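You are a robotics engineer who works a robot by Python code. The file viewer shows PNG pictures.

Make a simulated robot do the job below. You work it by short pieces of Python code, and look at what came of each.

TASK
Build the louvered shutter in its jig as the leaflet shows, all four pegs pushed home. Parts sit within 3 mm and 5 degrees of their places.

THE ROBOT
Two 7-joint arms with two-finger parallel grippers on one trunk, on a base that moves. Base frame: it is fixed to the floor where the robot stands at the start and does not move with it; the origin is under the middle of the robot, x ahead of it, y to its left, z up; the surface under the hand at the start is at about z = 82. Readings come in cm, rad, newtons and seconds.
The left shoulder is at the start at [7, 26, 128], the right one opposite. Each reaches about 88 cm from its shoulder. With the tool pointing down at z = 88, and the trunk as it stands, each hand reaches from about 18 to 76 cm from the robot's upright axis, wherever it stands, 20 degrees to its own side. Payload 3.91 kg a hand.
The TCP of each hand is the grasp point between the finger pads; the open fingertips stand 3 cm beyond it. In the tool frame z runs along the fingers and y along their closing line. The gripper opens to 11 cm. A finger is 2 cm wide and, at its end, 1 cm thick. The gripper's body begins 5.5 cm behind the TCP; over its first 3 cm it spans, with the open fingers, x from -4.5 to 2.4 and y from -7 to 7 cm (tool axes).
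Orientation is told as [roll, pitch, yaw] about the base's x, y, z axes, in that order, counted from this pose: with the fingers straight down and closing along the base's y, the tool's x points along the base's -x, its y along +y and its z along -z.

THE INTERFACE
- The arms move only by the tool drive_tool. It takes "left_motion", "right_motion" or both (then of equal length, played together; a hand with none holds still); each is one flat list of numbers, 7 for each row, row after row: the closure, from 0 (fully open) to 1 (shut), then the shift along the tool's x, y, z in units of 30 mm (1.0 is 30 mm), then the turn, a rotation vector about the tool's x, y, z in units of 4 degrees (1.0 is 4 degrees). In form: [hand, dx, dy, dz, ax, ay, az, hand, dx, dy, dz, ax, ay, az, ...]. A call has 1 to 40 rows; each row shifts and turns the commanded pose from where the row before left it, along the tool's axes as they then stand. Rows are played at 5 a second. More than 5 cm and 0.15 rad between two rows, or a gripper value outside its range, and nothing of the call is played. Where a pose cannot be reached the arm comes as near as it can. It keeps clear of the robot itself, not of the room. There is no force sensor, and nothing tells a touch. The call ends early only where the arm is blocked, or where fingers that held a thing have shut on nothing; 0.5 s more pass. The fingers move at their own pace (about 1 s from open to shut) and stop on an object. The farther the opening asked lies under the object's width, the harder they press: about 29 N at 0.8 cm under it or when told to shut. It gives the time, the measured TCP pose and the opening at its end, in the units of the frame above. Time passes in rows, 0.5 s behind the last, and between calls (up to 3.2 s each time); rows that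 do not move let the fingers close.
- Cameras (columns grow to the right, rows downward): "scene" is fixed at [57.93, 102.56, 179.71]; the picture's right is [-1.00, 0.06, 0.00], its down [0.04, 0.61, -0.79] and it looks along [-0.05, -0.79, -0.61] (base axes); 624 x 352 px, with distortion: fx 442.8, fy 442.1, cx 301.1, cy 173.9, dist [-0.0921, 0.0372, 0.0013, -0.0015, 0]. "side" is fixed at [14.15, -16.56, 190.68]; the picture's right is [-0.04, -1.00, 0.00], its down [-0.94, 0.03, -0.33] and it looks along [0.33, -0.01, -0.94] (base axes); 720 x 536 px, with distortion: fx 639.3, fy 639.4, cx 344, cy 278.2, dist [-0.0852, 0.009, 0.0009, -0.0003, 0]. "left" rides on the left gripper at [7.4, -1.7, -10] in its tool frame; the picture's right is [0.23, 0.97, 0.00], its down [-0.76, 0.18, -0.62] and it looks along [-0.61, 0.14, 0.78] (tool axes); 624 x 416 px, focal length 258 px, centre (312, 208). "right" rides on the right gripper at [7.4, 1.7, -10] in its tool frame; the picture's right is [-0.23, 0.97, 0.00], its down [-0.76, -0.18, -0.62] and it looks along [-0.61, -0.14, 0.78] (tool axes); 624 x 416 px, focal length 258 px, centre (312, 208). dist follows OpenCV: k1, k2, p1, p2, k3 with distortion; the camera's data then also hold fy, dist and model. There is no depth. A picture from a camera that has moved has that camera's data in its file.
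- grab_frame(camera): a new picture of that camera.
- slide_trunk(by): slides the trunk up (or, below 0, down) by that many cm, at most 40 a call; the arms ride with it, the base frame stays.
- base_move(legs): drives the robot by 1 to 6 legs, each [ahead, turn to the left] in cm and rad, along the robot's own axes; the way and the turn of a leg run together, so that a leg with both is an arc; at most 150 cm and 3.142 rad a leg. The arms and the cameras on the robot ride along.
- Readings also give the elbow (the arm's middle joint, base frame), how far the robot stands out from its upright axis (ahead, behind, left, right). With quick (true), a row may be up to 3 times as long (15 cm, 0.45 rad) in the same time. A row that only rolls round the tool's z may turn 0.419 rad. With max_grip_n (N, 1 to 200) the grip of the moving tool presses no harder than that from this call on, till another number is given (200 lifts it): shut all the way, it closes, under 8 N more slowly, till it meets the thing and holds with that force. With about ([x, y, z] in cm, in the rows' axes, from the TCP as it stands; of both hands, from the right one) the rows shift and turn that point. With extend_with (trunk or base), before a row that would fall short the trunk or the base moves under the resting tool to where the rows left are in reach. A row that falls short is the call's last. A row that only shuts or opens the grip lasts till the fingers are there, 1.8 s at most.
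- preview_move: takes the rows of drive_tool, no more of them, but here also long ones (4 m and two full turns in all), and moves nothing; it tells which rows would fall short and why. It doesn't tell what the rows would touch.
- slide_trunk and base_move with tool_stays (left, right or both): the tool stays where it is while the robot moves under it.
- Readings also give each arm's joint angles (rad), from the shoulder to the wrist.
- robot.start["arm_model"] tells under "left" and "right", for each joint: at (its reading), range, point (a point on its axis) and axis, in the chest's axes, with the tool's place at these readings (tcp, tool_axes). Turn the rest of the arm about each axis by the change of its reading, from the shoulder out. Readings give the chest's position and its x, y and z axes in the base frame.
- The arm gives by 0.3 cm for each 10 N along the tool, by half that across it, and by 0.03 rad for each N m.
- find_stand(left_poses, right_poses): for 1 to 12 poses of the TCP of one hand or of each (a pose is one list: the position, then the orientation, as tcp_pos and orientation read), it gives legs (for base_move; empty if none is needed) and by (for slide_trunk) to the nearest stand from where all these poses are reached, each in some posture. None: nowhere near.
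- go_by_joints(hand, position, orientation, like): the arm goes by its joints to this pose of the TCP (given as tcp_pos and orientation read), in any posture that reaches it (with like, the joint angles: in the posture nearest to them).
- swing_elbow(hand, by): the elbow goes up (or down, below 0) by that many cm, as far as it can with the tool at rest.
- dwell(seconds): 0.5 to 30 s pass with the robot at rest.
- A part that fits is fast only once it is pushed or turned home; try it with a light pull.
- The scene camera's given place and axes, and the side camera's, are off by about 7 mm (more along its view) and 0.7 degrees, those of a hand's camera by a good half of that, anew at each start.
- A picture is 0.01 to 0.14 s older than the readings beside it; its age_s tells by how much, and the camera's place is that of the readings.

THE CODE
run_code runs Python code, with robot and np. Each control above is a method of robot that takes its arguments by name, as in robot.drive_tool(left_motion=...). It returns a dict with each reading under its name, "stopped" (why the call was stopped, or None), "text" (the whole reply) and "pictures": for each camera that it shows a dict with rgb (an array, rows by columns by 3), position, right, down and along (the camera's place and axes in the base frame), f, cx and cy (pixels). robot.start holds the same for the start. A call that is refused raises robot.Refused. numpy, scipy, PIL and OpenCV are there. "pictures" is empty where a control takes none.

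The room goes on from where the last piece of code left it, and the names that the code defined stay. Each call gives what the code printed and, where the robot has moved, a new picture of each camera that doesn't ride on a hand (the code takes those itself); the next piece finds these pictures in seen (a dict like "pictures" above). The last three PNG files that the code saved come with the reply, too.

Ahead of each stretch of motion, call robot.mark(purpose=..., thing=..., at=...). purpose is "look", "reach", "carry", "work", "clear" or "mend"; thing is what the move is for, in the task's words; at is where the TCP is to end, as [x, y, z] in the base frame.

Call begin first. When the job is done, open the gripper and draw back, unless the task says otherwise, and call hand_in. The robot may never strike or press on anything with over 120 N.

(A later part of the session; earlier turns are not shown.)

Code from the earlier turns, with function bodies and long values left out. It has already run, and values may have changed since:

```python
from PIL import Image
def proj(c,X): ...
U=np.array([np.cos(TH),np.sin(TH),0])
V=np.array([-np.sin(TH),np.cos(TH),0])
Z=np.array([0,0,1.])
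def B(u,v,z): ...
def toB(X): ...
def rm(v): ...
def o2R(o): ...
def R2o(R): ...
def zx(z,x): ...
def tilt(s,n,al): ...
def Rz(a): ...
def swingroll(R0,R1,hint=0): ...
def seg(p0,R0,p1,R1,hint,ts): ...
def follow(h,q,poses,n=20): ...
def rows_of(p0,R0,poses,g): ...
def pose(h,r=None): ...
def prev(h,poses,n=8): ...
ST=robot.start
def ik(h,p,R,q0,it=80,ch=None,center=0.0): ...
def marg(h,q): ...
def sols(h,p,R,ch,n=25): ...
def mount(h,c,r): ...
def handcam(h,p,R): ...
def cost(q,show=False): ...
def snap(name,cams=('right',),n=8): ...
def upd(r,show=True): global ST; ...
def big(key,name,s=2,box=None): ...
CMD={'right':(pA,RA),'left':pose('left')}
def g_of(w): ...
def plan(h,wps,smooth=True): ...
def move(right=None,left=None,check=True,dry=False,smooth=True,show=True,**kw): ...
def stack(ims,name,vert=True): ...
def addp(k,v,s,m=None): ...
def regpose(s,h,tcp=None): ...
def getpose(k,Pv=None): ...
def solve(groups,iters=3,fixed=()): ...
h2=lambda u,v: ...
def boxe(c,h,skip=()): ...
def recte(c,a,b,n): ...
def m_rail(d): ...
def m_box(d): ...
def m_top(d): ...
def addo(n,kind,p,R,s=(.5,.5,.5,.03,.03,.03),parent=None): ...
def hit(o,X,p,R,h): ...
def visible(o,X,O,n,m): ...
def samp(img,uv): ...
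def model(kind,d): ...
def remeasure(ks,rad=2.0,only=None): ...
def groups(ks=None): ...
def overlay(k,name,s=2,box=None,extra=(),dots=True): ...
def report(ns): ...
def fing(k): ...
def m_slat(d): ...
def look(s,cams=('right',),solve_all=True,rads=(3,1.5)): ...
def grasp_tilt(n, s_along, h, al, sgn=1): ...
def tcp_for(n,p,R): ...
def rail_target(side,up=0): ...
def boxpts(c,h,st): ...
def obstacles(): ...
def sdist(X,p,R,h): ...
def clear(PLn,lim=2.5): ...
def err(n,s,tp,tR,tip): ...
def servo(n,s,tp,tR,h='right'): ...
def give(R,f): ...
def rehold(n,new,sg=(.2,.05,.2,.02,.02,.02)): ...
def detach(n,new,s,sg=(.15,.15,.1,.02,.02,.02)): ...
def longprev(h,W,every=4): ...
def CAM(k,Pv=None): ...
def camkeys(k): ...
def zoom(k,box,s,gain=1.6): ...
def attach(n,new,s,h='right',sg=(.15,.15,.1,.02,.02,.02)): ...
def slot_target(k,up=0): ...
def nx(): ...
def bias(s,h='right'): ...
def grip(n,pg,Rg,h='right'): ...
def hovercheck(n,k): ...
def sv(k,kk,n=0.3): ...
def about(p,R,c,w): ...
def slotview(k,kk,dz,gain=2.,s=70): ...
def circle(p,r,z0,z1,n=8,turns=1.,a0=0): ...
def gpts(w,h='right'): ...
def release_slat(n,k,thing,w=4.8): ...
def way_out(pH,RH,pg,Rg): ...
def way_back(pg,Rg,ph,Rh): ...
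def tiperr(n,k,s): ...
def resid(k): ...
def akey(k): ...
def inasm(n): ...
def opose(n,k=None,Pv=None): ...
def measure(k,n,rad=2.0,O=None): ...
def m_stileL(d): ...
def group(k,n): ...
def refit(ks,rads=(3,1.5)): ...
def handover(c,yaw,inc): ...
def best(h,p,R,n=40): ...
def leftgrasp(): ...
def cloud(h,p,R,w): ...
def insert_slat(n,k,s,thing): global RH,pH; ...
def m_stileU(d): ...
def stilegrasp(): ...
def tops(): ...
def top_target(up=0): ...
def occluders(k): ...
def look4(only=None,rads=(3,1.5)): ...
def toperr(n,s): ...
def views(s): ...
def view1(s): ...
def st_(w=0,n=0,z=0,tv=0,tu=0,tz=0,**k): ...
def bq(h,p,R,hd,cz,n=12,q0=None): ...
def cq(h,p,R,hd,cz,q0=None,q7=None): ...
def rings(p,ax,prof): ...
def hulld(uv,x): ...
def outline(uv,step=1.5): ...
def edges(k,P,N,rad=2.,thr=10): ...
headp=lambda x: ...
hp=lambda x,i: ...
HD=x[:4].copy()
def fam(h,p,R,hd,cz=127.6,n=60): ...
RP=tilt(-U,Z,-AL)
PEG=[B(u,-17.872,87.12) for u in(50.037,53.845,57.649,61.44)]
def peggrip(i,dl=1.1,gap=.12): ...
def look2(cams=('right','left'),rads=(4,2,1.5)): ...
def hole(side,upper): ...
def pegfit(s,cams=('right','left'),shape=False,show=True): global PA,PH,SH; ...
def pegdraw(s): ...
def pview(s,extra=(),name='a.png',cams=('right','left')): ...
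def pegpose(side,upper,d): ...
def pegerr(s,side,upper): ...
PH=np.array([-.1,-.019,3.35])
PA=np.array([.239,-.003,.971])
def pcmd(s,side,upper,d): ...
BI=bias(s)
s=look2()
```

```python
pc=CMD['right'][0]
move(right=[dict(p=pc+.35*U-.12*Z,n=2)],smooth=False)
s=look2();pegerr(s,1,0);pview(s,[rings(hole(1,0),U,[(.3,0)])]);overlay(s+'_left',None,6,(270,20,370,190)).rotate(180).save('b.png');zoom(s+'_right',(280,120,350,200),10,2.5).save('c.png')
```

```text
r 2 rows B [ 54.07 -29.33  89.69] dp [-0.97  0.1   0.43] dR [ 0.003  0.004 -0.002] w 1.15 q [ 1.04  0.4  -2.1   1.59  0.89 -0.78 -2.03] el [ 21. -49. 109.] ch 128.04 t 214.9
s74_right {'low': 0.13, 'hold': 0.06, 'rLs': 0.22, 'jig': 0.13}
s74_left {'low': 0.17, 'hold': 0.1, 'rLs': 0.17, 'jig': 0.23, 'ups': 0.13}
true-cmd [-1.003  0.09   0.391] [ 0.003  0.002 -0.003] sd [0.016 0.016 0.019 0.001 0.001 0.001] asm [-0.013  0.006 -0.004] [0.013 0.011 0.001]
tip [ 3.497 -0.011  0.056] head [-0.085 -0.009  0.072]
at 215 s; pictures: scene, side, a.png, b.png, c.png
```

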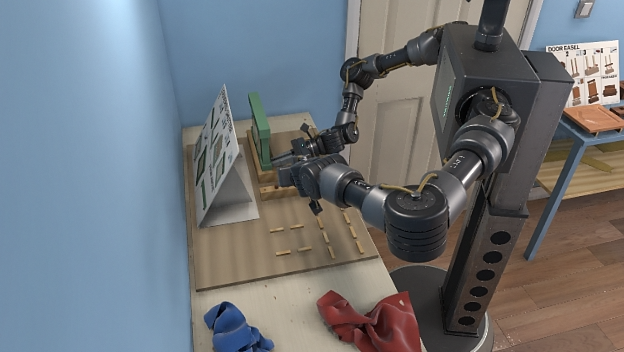

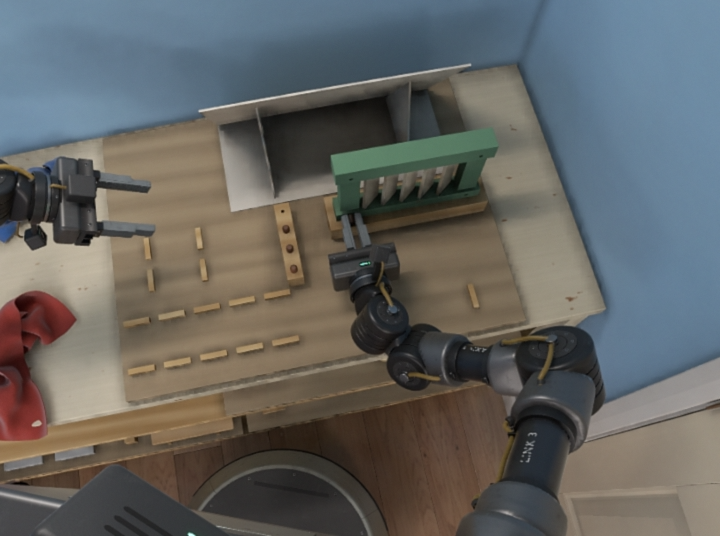

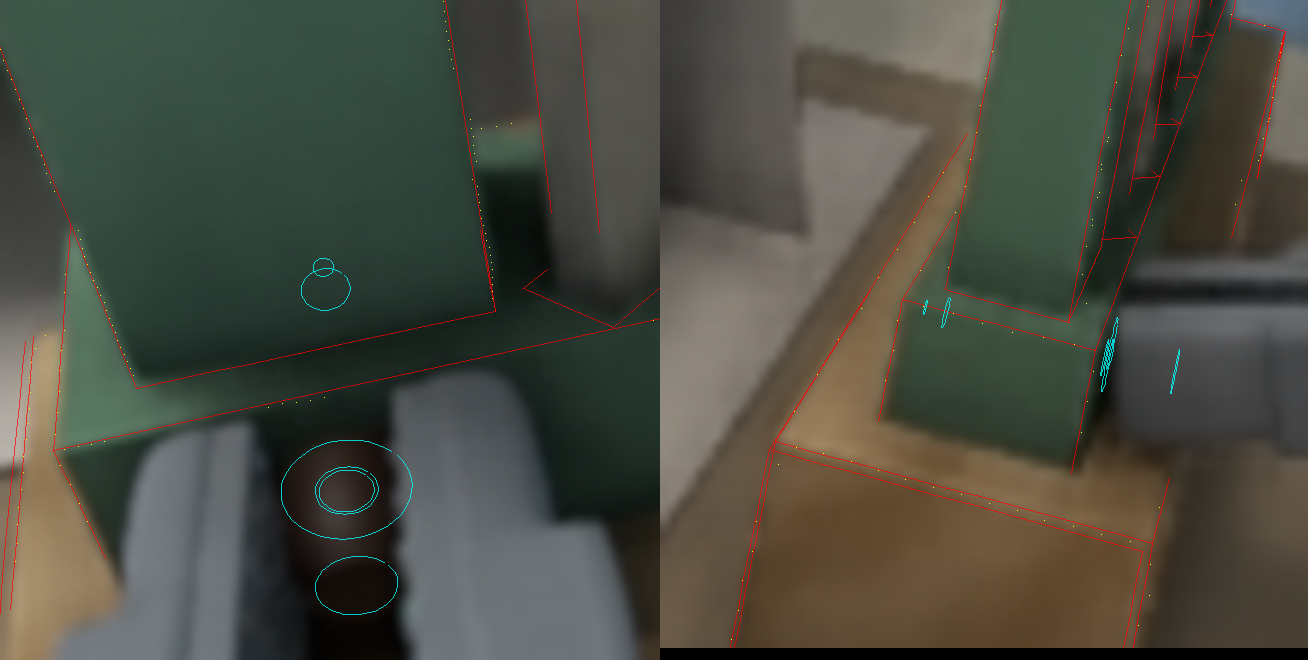

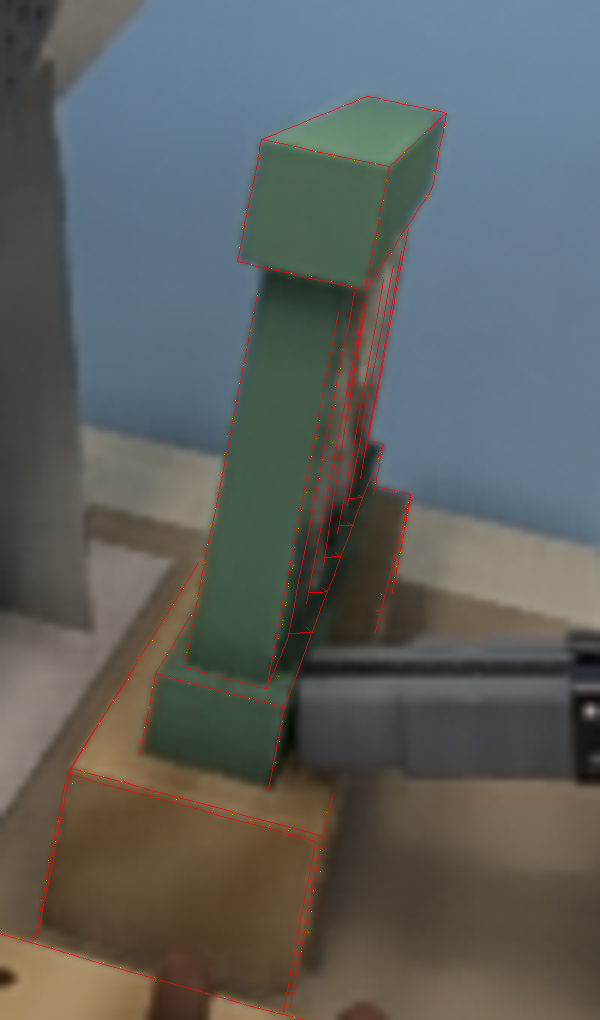

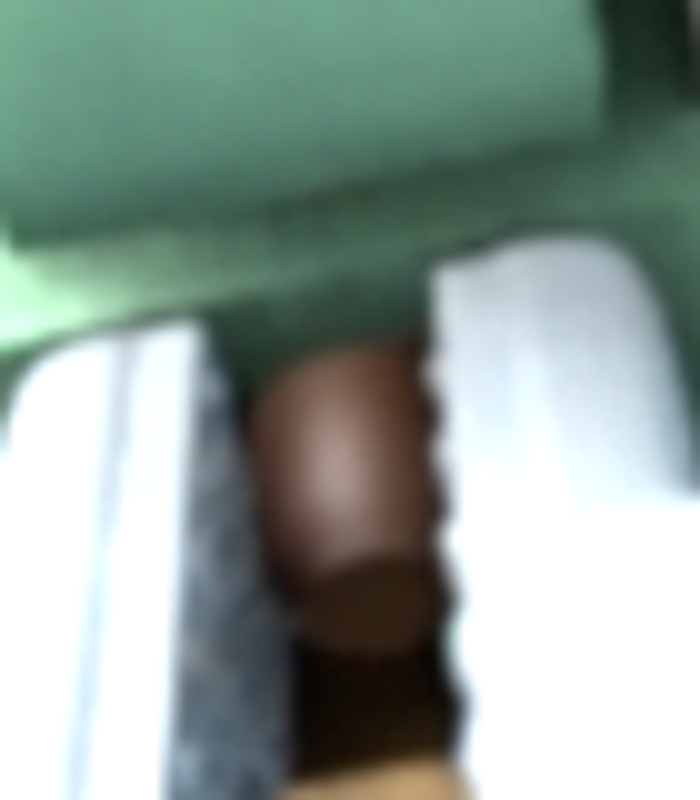

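```python
pN=CMD['right'][0]-.63*U+.2*Z
move(right=[dict(p=pN),dict(p=pN-.38*U,n=2)],smooth=False)
s=look2();pegerr(s,1,0);pview(s,[rings(hole(1,0),U,[(.3,0)])]);zoom(s+'_right',(280,120,350,200),10,2.5).save('c.png')
```

```text
r 3 rows B [ 53.73 -29.33  89.65] dp [-0.3   0.1   0.19] dR [0.002 0.003 0.002] w 1.15 q [ 1.04  0.41 -2.1   1.61  0.92 -0.78 -2.05] el [ 20. -50. 109.] ch 128.0 t 215.8
s75_right {'low': 0.15, 'hold': 0.06, 'rLs': 0.22, 'jig': 0.13}
s75_left {'low': 0.1, 'hold': 0.09, 'rLs': 0.37, 'jig': 0.23, 'ups': 0.12}
true-cmd [-0.327  0.074  0.179] [ 0.003  0.002 -0.001] sd [0.016 0.016 0.019 0.001 0.001 0.001] asm [-0.062  0.004 -0.001] [0.014 0.011 0.001]
tip [3.249 0.001 0.045] head [-0.333 -0.007  0.06 ]
at 216 s; pictures: scene, side, a.png, c.png
```

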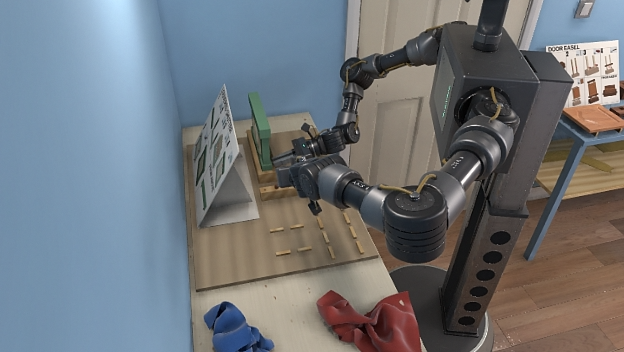

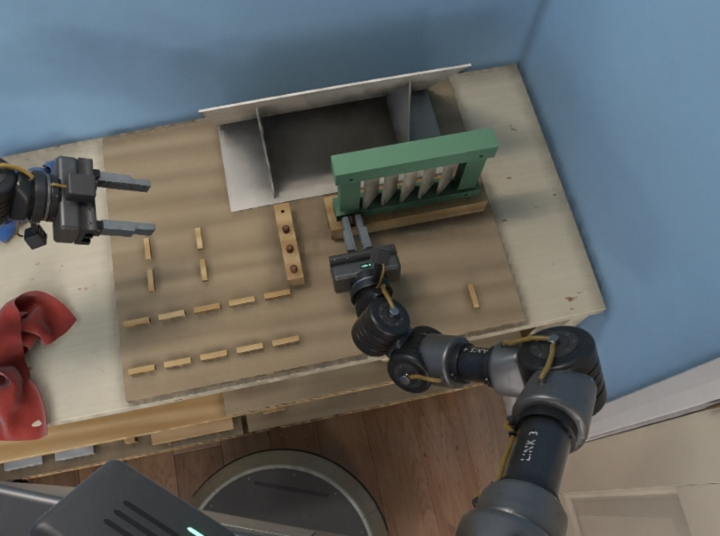

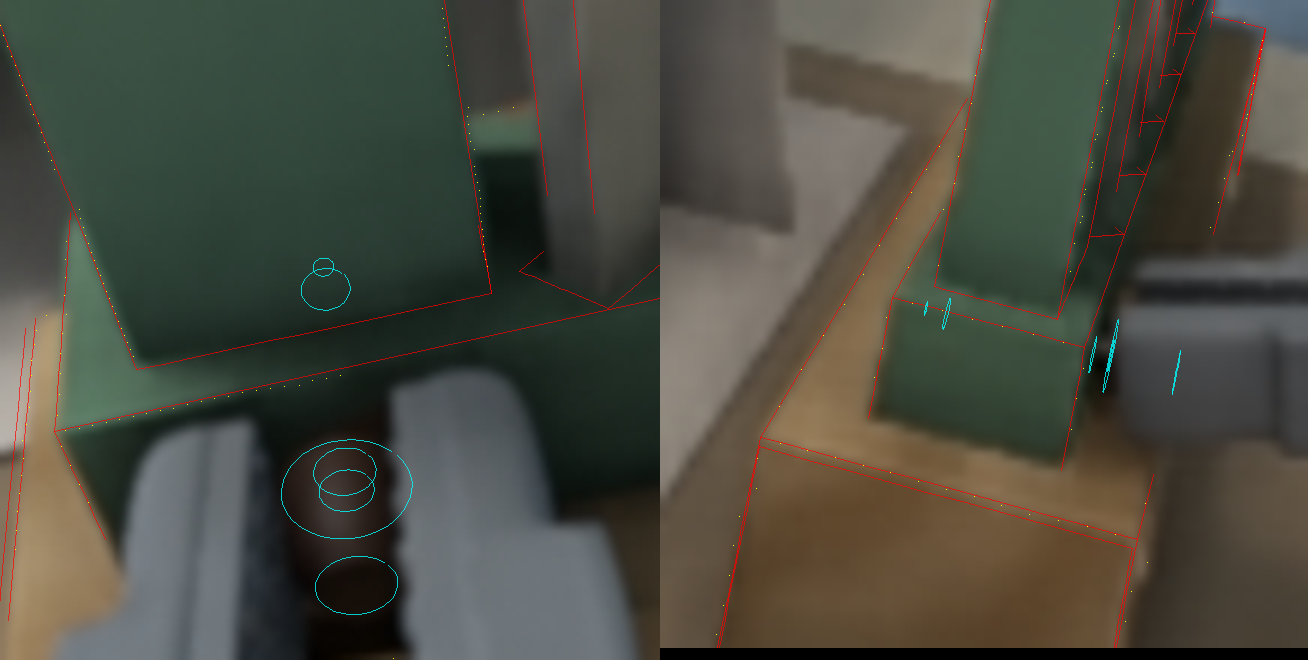

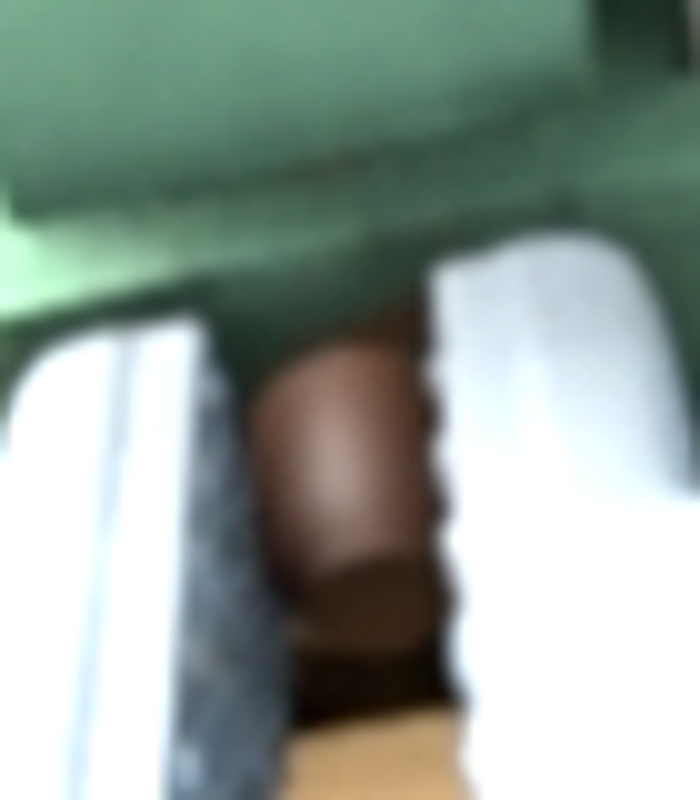

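```python
move(right=[dict(p=pN+.1*U-.04*Z,n=2),dict(p=pN+1.25*U-.28*Z,n=3)],smooth=False)
s=look2();pegerr(s,1,0);pview(s,[rings(hole(1,0),U,[(.3,0)])]);stack([zoom(k+'_right',(280,120,350,200),8,2.5) for k in('s74',s)],'c.png',False)
```

```text
r 5 rows B [ 54.22 -29.42  89.67] dp [-1.44  0.01  0.49] dR [0.003 0.002 0.002] w 1.16 q [ 1.04  0.4  -2.09  1.58  0.87 -0.77 -2.02] el [ 21. -49. 109.] ch 127.92 t 217.1
s76_right {'low': 0.16, 'hold': 0.06, 'rLs': 0.19, 'jig': 0.11}
s76_left {'low': 0.13, 'hold': 0.09, 'rLs': 0.17, 'jig': 0.2, 'ups': 0.14}
true-cmd [-1.512  0.071  0.415] [ 0.004  0.002 -0.001] sd [0.015 0.015 0.019 0.001 0.001 0.001] asm [ 0.014 -0.016 -0.003] [0.013 0.011 0.001]
tip [3.597 0.012 0.002] head [0.015 0.006 0.016]
at 217 s; pictures: scene, side, a.png, c.png
```

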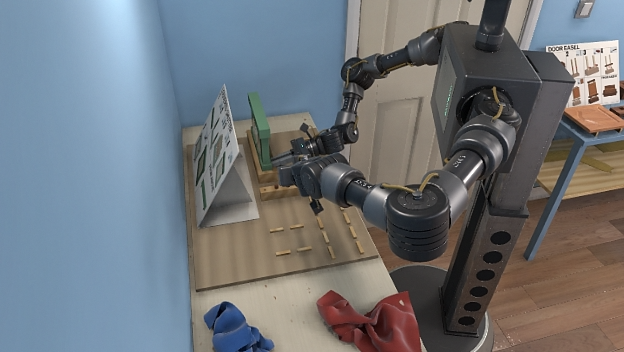

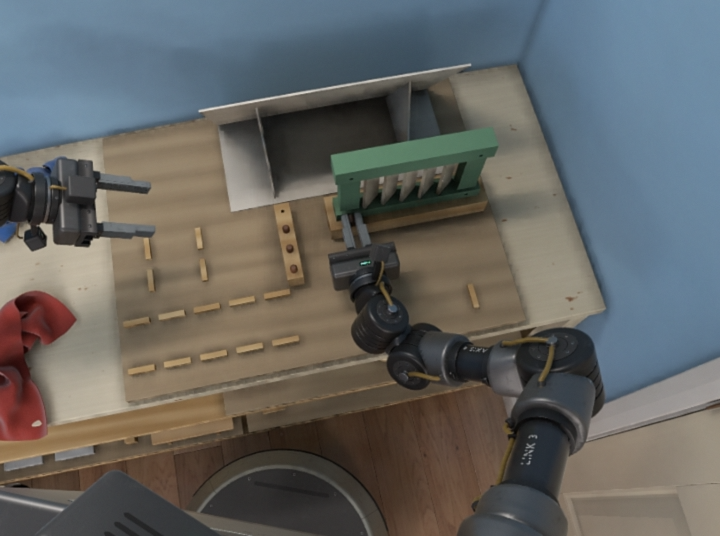

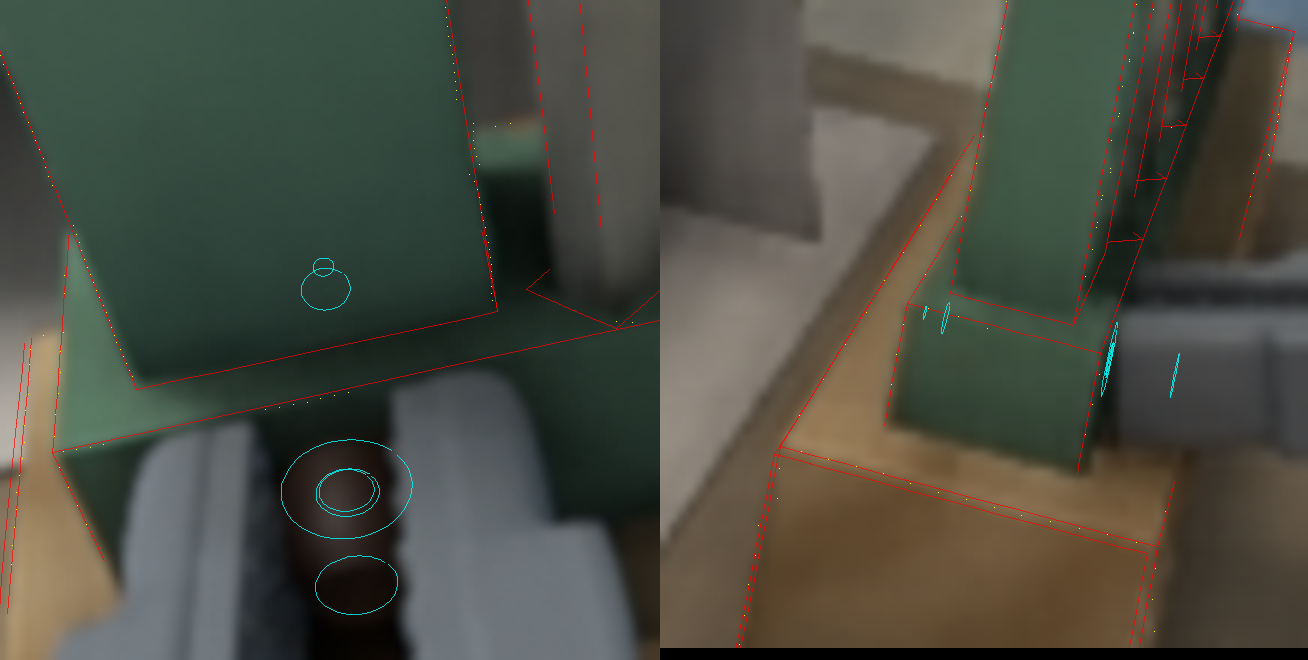

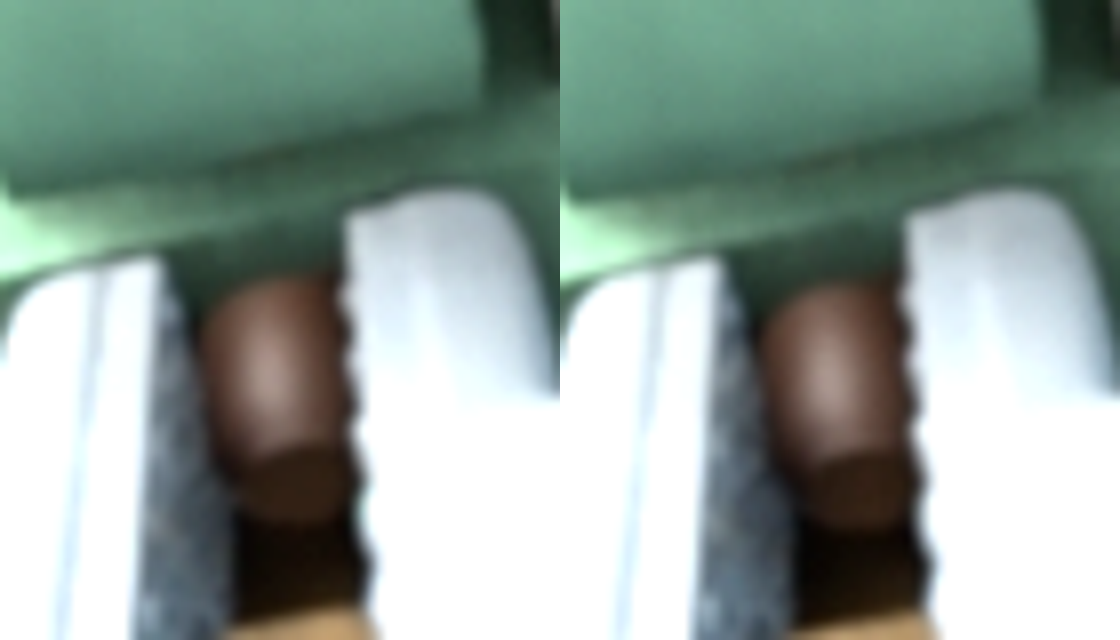

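```python
PH=PH-.08*PA;pN=pN+.12*U-.04*Z
move(right=[dict(p=pN,n=2),dict(p=pN-.36*U,n=2)],smooth=False)
s=look2();pegerr(s,1,0);pview(s,[rings(hole(1,0),U,[(.3,0)])])
```

```text
r 4 rows B [ 53.79 -29.34  89.67] dp [-0.39  0.09  0.25] dR [ 0.001  0.003 -0.   ] w 1.15 q [ 1.03  0.41 -2.1   1.6   0.91 -0.78 -2.05] el [ 20. -49. 108.] ch 128.05 t 218.2
s77_right {'low': 0.13, 'hold': 0.06, 'rLs': 0.25, 'jig': 0.1}
s77_left {'low': 0.13, 'hold': 0.11, 'rLs': 0.31, 'jig': 0.27, 'ups': 0.1}
true-cmd [-0.358  0.051  0.205] [ 0.002  0.002 -0.001] sd [0.015 0.015 0.019 0.001 0.001 0.001] asm [ 0.029 -0.015 -0.   ] [0.014 0.011 0.001]
tip [ 3.191 -0.008  0.031] head [-0.391 -0.013  0.046]
at 218 s; pictures: scene, side, a.png
```

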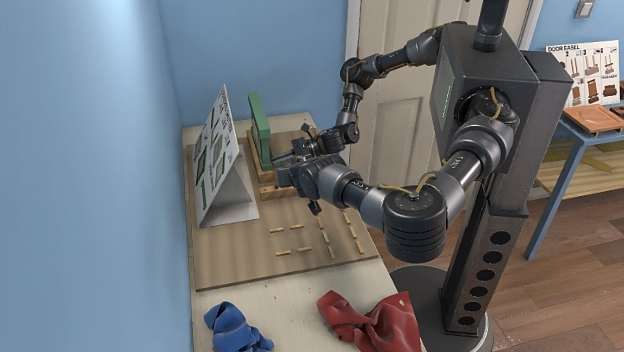

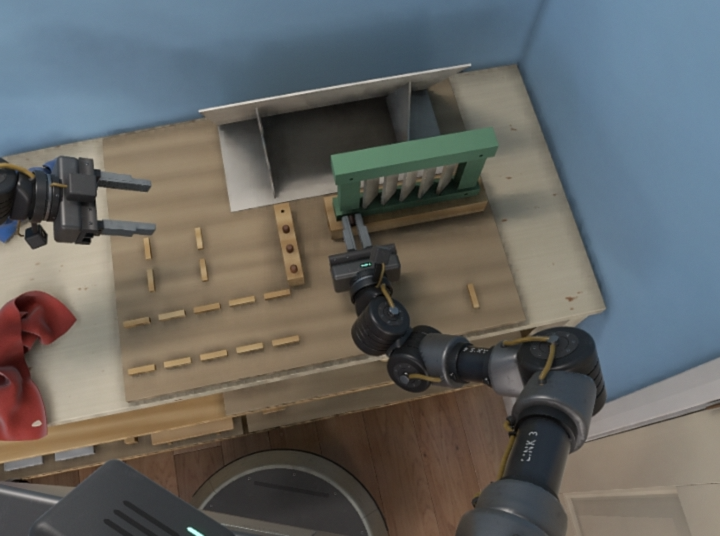

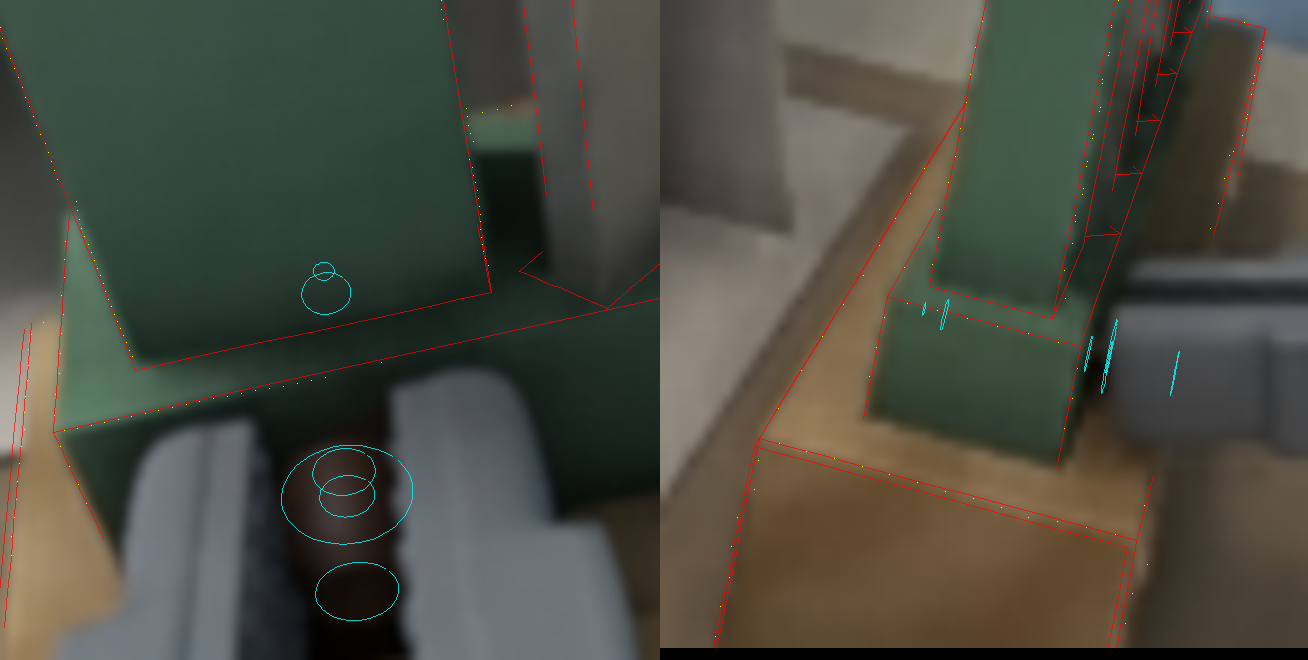

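```python
move(right=[dict(p=pN+.22*U,n=2),dict(p=pN+.08*U)],smooth=False)
s=look2();pegerr(s,1,0)
robot.mark(purpose='clear',thing='first peg',at=(pN-3*U+.8*Z).tolist())
move(right=[dict(g=g_of(2.6)),dict(p=pN-1*U+.2*Z),dict(p=pN-3*U+.8*Z)],smooth=False)
s=look2(('right','left','side'))
def homedraw(side,upper,gap=0.03): return [rings(hole(side,upper)-gap*U,-U,[q]) for q in headp(HD)]
def hview(s,side,upper,cams=('right','left','side'),name='a.png'):
    ims=[]
    for c in cams:
        x,y=proj(CAM(s+'_'+c),hole(side,upper)-.6*U)[0].round().astype(int);r=28 if c=='right' else 16
        I=overlay(s+'_'+c,None,8 if c=='right' else 14,(x-r,y-r,x+r,y+r),extra=homedraw(side,upper),dots=False);I=Image.fromarray(np.clip(np.array(I)*1.5,0,255).astype(np.uint8));ims.append(I.rotate(180) if c=='left' else I)
    stack(ims,name,False)
hview(s,1,0)
BP=(B(-.24,.06,.2),rm(B(.006,-.003,-.005)))
pg=peggrip(2,1.1,.08)-BP[0];Rg=BP[1].T@RP
W=[dict(p=B(47,-26,94),R=tilt(U,Z,60)@Rz(.6)),dict(p=B(53,-18,95.5),R=tilt(-U,Z,-20)@Rz(-.35),a=.145),dict(p=pg+2.3*Z,R=Rg,v=2.)]
PL=move(right=W,dry=True);clear(PL,4)
```

```text
r 3 rows B [ 54.16 -29.36  89.63] dp [-0.45  0.07  0.21] dR [0.002 0.004 0.001] w 1.15 q [ 1.03  0.41 -2.09  1.59  0.89 -0.77 -2.04] el [ 20. -49. 108.] ch 128.07 t 219.0
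s78_right {'low': 0.12, 'hold': 0.07, 'rLs': 0.19, 'jig': 0.09}
s78_left {'low': 0.12, 'hold': 0.11, 'rLs': 0.26, 'jig': 0.2, 'ups': 0.11}
true-cmd [-0.477  0.067  0.188] [ 0.003  0.003 -0.001] sd [0.015 0.015 0.018 0.001 0.001 0.001] asm [ 0.028 -0.011 -0.001] [0.013 0.011 0.001]
tip [3.508 0.008 0.013] head [-0.074  0.001  0.03 ]
r 3 rows B [ 51.11 -29.35  90.42] dp [-0.42  0.08  0.2 ] dR [ 0.    -0.004 -0.001] w 2.66 q [ 1.03  0.44 -2.14  1.7   1.04 -0.8  -2.17] el [ 20. -50. 108.] ch 127.94 t 220.3
s79_right {'low': 0.15, 'hold': 0.06, 'rLs': 0.21, 'jig': 0.12}
s79_left {'low': 0.15, 'hold': 0.09, 'rLs': 0.29, 'jig': 0.26, 'ups': 0.1}
s79_side {'low': 0.13, 'hold': 0.06, 'rLs': 0.14, 'rRs': 0.04, 'jig': 0.18, 'ups': 0.1}
true-cmd [-0.481 -0.01   0.111] [ 0.    -0.005 -0.002] sd [0.015 0.014 0.021 0.001 0.001 0.   ] asm [ 0.02   0.033 -0.002] [0.008 0.008 0.001]
25 rows; every row is in reach
right clear {('fing', 'low'): (3.24, 0), ('fing', 'rLs'): (3.74, 0), ('fing', 'Es'): (3.51, 0), ('fing', 'jig'): (2.3, 0), ('body', 'board'): (3.92, 0), ('body', 'bearer'): (3.7, 0), ('fing', 'hold'): (2.18, 24), ('body', 'ups'): (3.24, 24)}
at 220 s; pictures: scene, side, a.png
```

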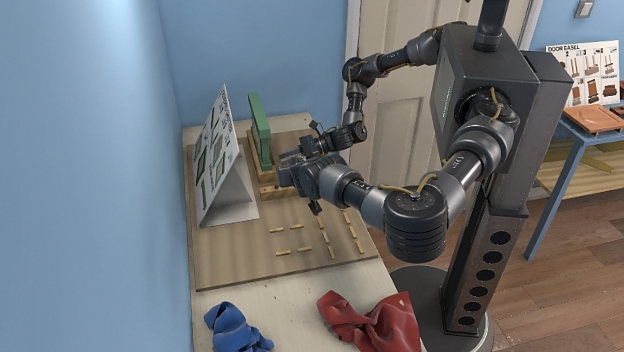

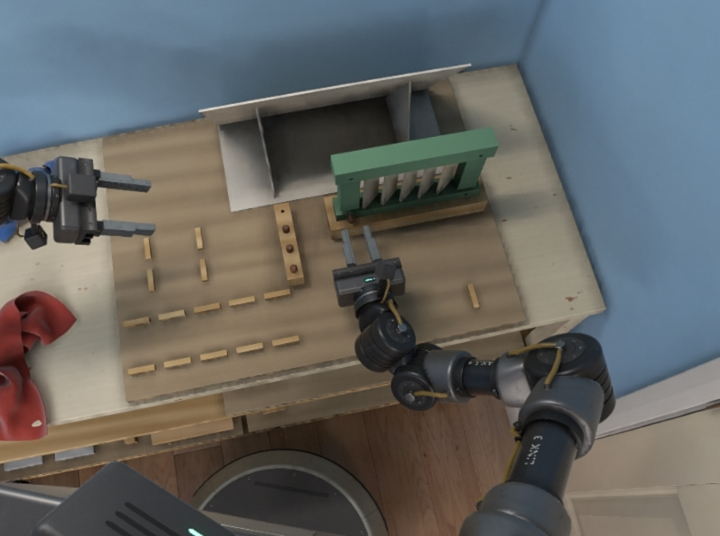

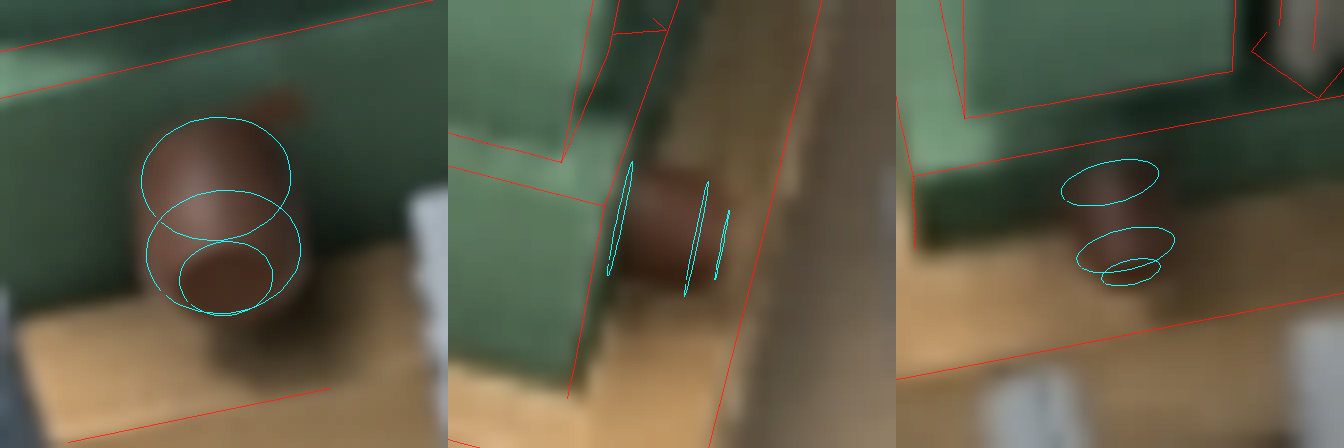

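```python
robot.mark(purpose='reach',thing='second peg',at=peggrip(2).tolist())
move(right=W)
s=look2();ex=[rings(P,Z,[(.63,0)]) for P in PEG[:3]]+[rings(P,Z,[(.38,1.28)]) for P in PEG[:3]]
overlay(s+'_right','a.png',3,(150,0,480,230),extra=ex+fing(s+'_right'))
```

```text
r 25 rows B [ 56.68 -17.8   92.63] dp [-0.3   0.13  0.17] dR [ 0.002 -0.002  0.002] w 2.66 q [ 1.43 -0.08 -1.68  1.13 -1.24 -0.28  2.37] el [ 34. -34. 122.] ch 128.1 t 226.4
s80_right {'low': 0.15, 'hold': 0.22, 'rLs': 0.1, 'jig': 0.13}
s80_left {'low': 0.03, 'hold': 0.09, 'jig': 0.34}
true-cmd [-0.315  0.106  0.22 ] [ 0.004 -0.001  0.001] sd [0.016 0.013 0.017 0.001 0.001 0.001] asm [0.011 0.023 0.001] [0.018 0.012 0.002]
at 226 s; pictures: scene, side, a.png
```

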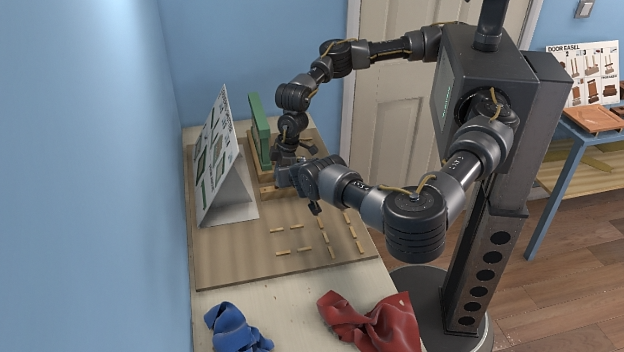

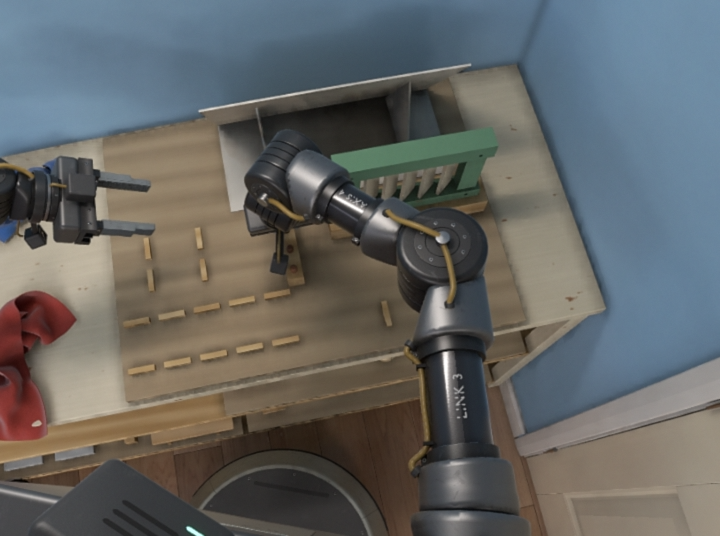

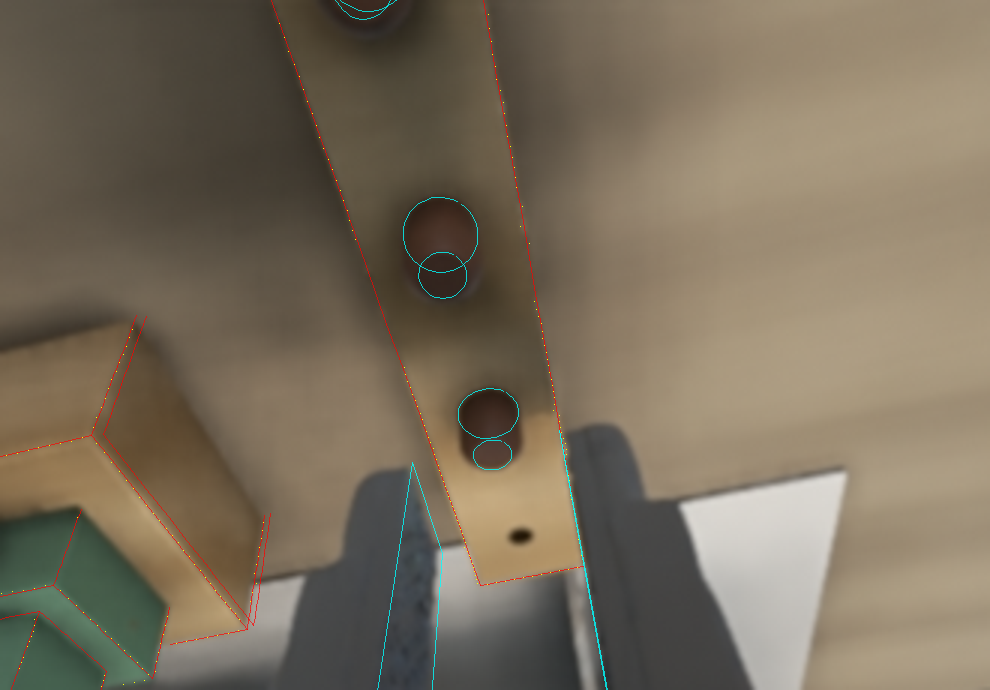

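```python
def takepeg(i,name,dest,dl=1.1):
    global PH,PA,s
    dp,dR=bias(s);pg=peggrip(i,dl,.09)-dp+.03*V;Rg=dR.T@RP
    move(right=[dict(p=pg+.4*Z,R=Rg,v=1.),dict(p=pg)],smooth=False)
    move(right=[dict(g=1.0)],check=False)
    s=look2();pt,Rt=getpose('t_'+s+'_right');e=toB(pt-peggrip(i,dl,.09));print('grip err',e)
    PH=Rt.T@(PEG[i]-pt);PH[1]=-.02;PA=Rt.T@(-Z);print(PH,PA)
    assert 1.0<ST['right_gripper_width']<1.35
    robot.mark(purpose='carry',thing=name,at=pegpose(*dest,0)[0].tolist())
    p1=pg-e[1]*V
    move(right=[dict(p=p1+.4*Z),dict(p=p1+5.2*Z,v=1.2)],smooth=False)
    s=look2();pegfit(s);pview(s,[rings(PEG[i],Z,[(.3,0)])])
takepeg(2,'second peg',(-1,0))
BI=(B(-.38,.1,.17),rm(B(.004,-.004,-.004)));w=pcmd(s,-1,0,4.6)
W=[dict(p=B(51.5,-18.5,97.5),R=tilt(-U,Z,-20)@Rz(-.35),v=2.5),dict(p=B(48.3,-46,93.5),R=tilt(U,Z,62)@Rz(.5),a=.145),dict(w,a=.12)]
longprev('right',W,3);PL=move(right=W,dry=True);clear(PL,4)
```

```text
r 3 rows B [ 56.66 -17.88  90.46] dp [-0.4   0.07  0.31] dR [ 0.001 -0.001 -0.   ] w 2.66 q [ 1.39 -0.09 -1.7   1.09 -1.2  -0.3   2.34] el [ 34. -34. 121.] ch 128.1 t 227.5
r 1 rows B [ 56.68 -17.89  90.43] dp [-0.38  0.06  0.28] dR [ 0.001 -0.001 -0.   ] w 1.14 q [ 1.39 -0.09 -1.7   1.08 -1.2  -0.29  2.34] el [ 34. -34. 121.] ch 128.1 t 228.2
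s81_right {'low': 0.16, 'hold': 0.15, 'rLs': 0.04, 'jig': 0.12}
s81_left {'hold': 0.08, 'jig': 0.11, 'ups': 0.2}
true-cmd [-0.294  0.102  0.202] [ 0.001  0.001 -0.   ] sd [0.016 0.012 0.016 0.001 0.001 0.001] asm [0.013 0.039 0.002] [0.02  0.013 0.002]
grip err [ 0.021  0.026 -0.017]
[-0.027 -0.02   3.349] [0.258 0.003 0.966]
r 5 rows B [ 56.61 -17.92  95.53] dp [-0.44  0.05  0.18] dR [ 0.001 -0.001 -0.   ] w 1.14 q [ 1.49 -0.08 -1.68  1.17 -1.27 -0.23  2.43] el [ 34. -35. 125.] ch 128.11 t 229.7
s82_right {'low': 0.2, 'hold': 0.12, 'rLs': 0.07, 'jig': 0.13}
s82_left {'low': 0.15, 'hold': 0.07, 'rLs': 0.21, 'jig': 0.32}
true-cmd [-0.403  0.108  0.261] [-0.     0.001 -0.001] sd [0.017 0.014 0.019 0.001 0.001 0.001] asm [0.004 0.021 0.   ] [0.016 0.012 0.001]
peg [-0.071  0.002  3.358] [0.246 0.015 0.969] [0.261 3.179 0.115 3.582] rms px 0.09 [44, 17, 46]
26 rows every row is in reach
0 [ 56. -18.  96.] [ 1.55 -0.06 -1.79  1.25 -1.2  -0.18  2.45] 0.0 [ 34. -35. 126.]
3 [ 51. -19.  97.] [ 1.7   0.03 -1.98  1.65 -1.04 -0.26  2.39] 0.0 [ 33. -39. 132.]
6 [ 51. -24.  97.] [ 1.72  0.15 -2.09  1.79 -0.88 -0.43  1.96] 0.0 [ 31. -43. 132.]
9 [ 50. -29.  96.] [ 1.69  0.31 -2.15  1.88 -0.73 -0.61  1.41] 0.0 [ 28. -48. 131.]
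12 [ 50. -34.  95.] [ 1.62  0.49 -2.15  1.93 -0.51 -0.75  0.71] 0.0 [ 24. -54. 128.]
15 [ 49. -39.  95.] [ 1.51  0.68 -2.15  1.93 -0.15 -0.79 -0.09] 0.0 [ 18. -58. 125.]
18 [ 49. -44.  94.] [ 1.39  0.81 -2.14  1.88  0.19 -0.69 -0.83] 0.0 [ 13. -60. 121.]
21 [ 49. -47.  92.] [ 1.26  0.85 -2.13  1.75  0.46 -0.53 -1.37] 0.0 [ 11. -61. 118.]
24 [ 50. -50.  90.] [ 1.13  0.81 -2.13  1.53  0.69 -0.36 -1.71] 0.0 [ 11. -59. 115.]
25 [ 50. -50.  89.] [ 1.11  0.8  -2.12  1.49  0.72 -0.33 -1.76] 0.0 [ 11. -59. 114.]
26 rows; every row is in reach
right clear {('body', 'ups'): (3.24, 0), ('fing', 'jig'): (3.07, 25), ('body', 'board'): (2.88, 25), ('body', 'bearer'): (2.3, 25)}
at 230 s; pictures: scene, side, a.png
```

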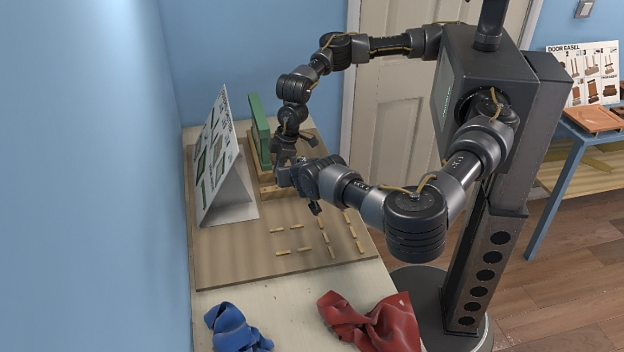

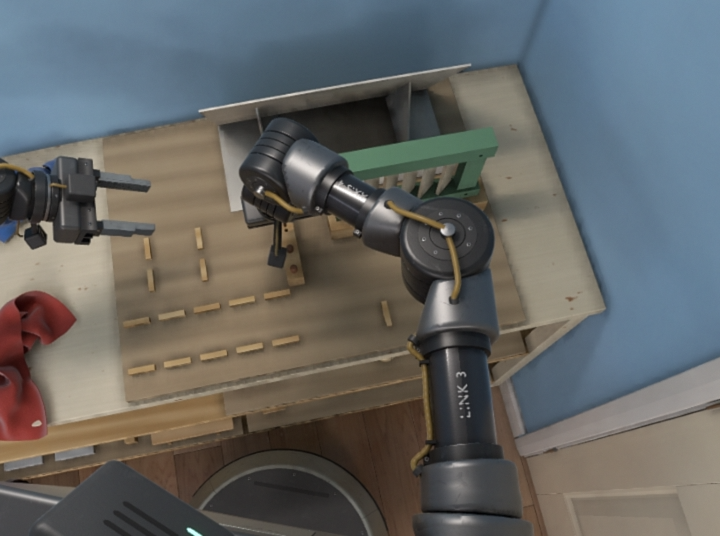

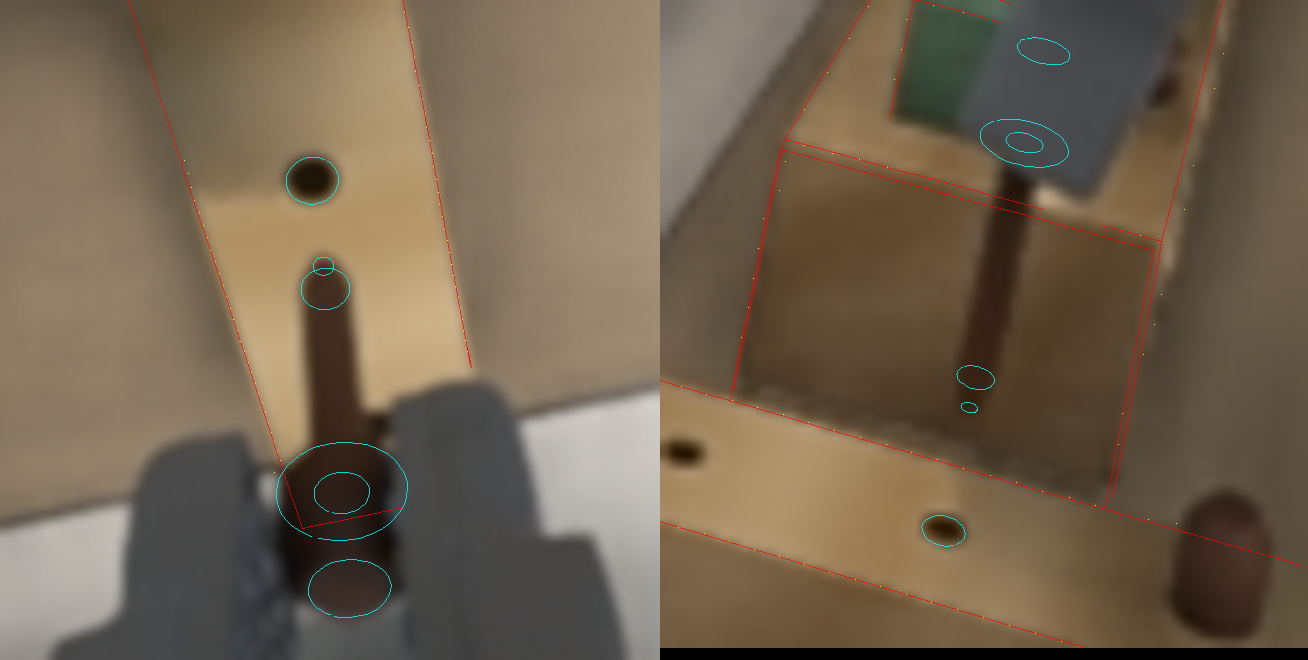

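```python
W[1]['p']=B(48.3,-43.5,92.5)
move(right=W);print(ST['stands out'])
s=look2(('right','left','side'));pegerr(s,-1,0);pview(s,[rings(hole(-1,0),U,[(.3,0)])]);overlay(s+'_right','b.png',2)
```

```text
r 26 rows B [ 49.3  -50.32  89.53] dp [-0.56  0.17  0.12] dR [-0.002 -0.006 -0.002] w 1.14 q [ 1.1   0.81 -2.11  1.52  0.73 -0.34 -1.79] el [ 11. -59. 114.] ch 128.08 t 235.4
[67.7, 28.4, 66.5, 59.6]
s83_right {'low': 0.09, 'rLs': 0.08, 'rRs': 0.24, 'jig': 0.1}
s83_left {'low': 0.13, 'hold': 0.11, 'rLs': 0.14, 'jig': 0.28, 'ups': 0.1}
s83_side {'low': 0.14, 'hold': 0.06, 'rLs': 0.18, 'rRs': 0.07, 'jig': 0.19, 'ups': 0.1}
true-cmd [-0.49   0.153  0.141] [-0.003 -0.007 -0.003] sd [0.016 0.016 0.02  0.001 0.001 0.   ] asm [ 0.01   0.042 -0.001] [0.007 0.007 0.001]
tip [-1.118  0.027 -0.012] head [-4.7    0.025 -0.022]
at 235 s; pictures: scene, side, a.png, b.png
```

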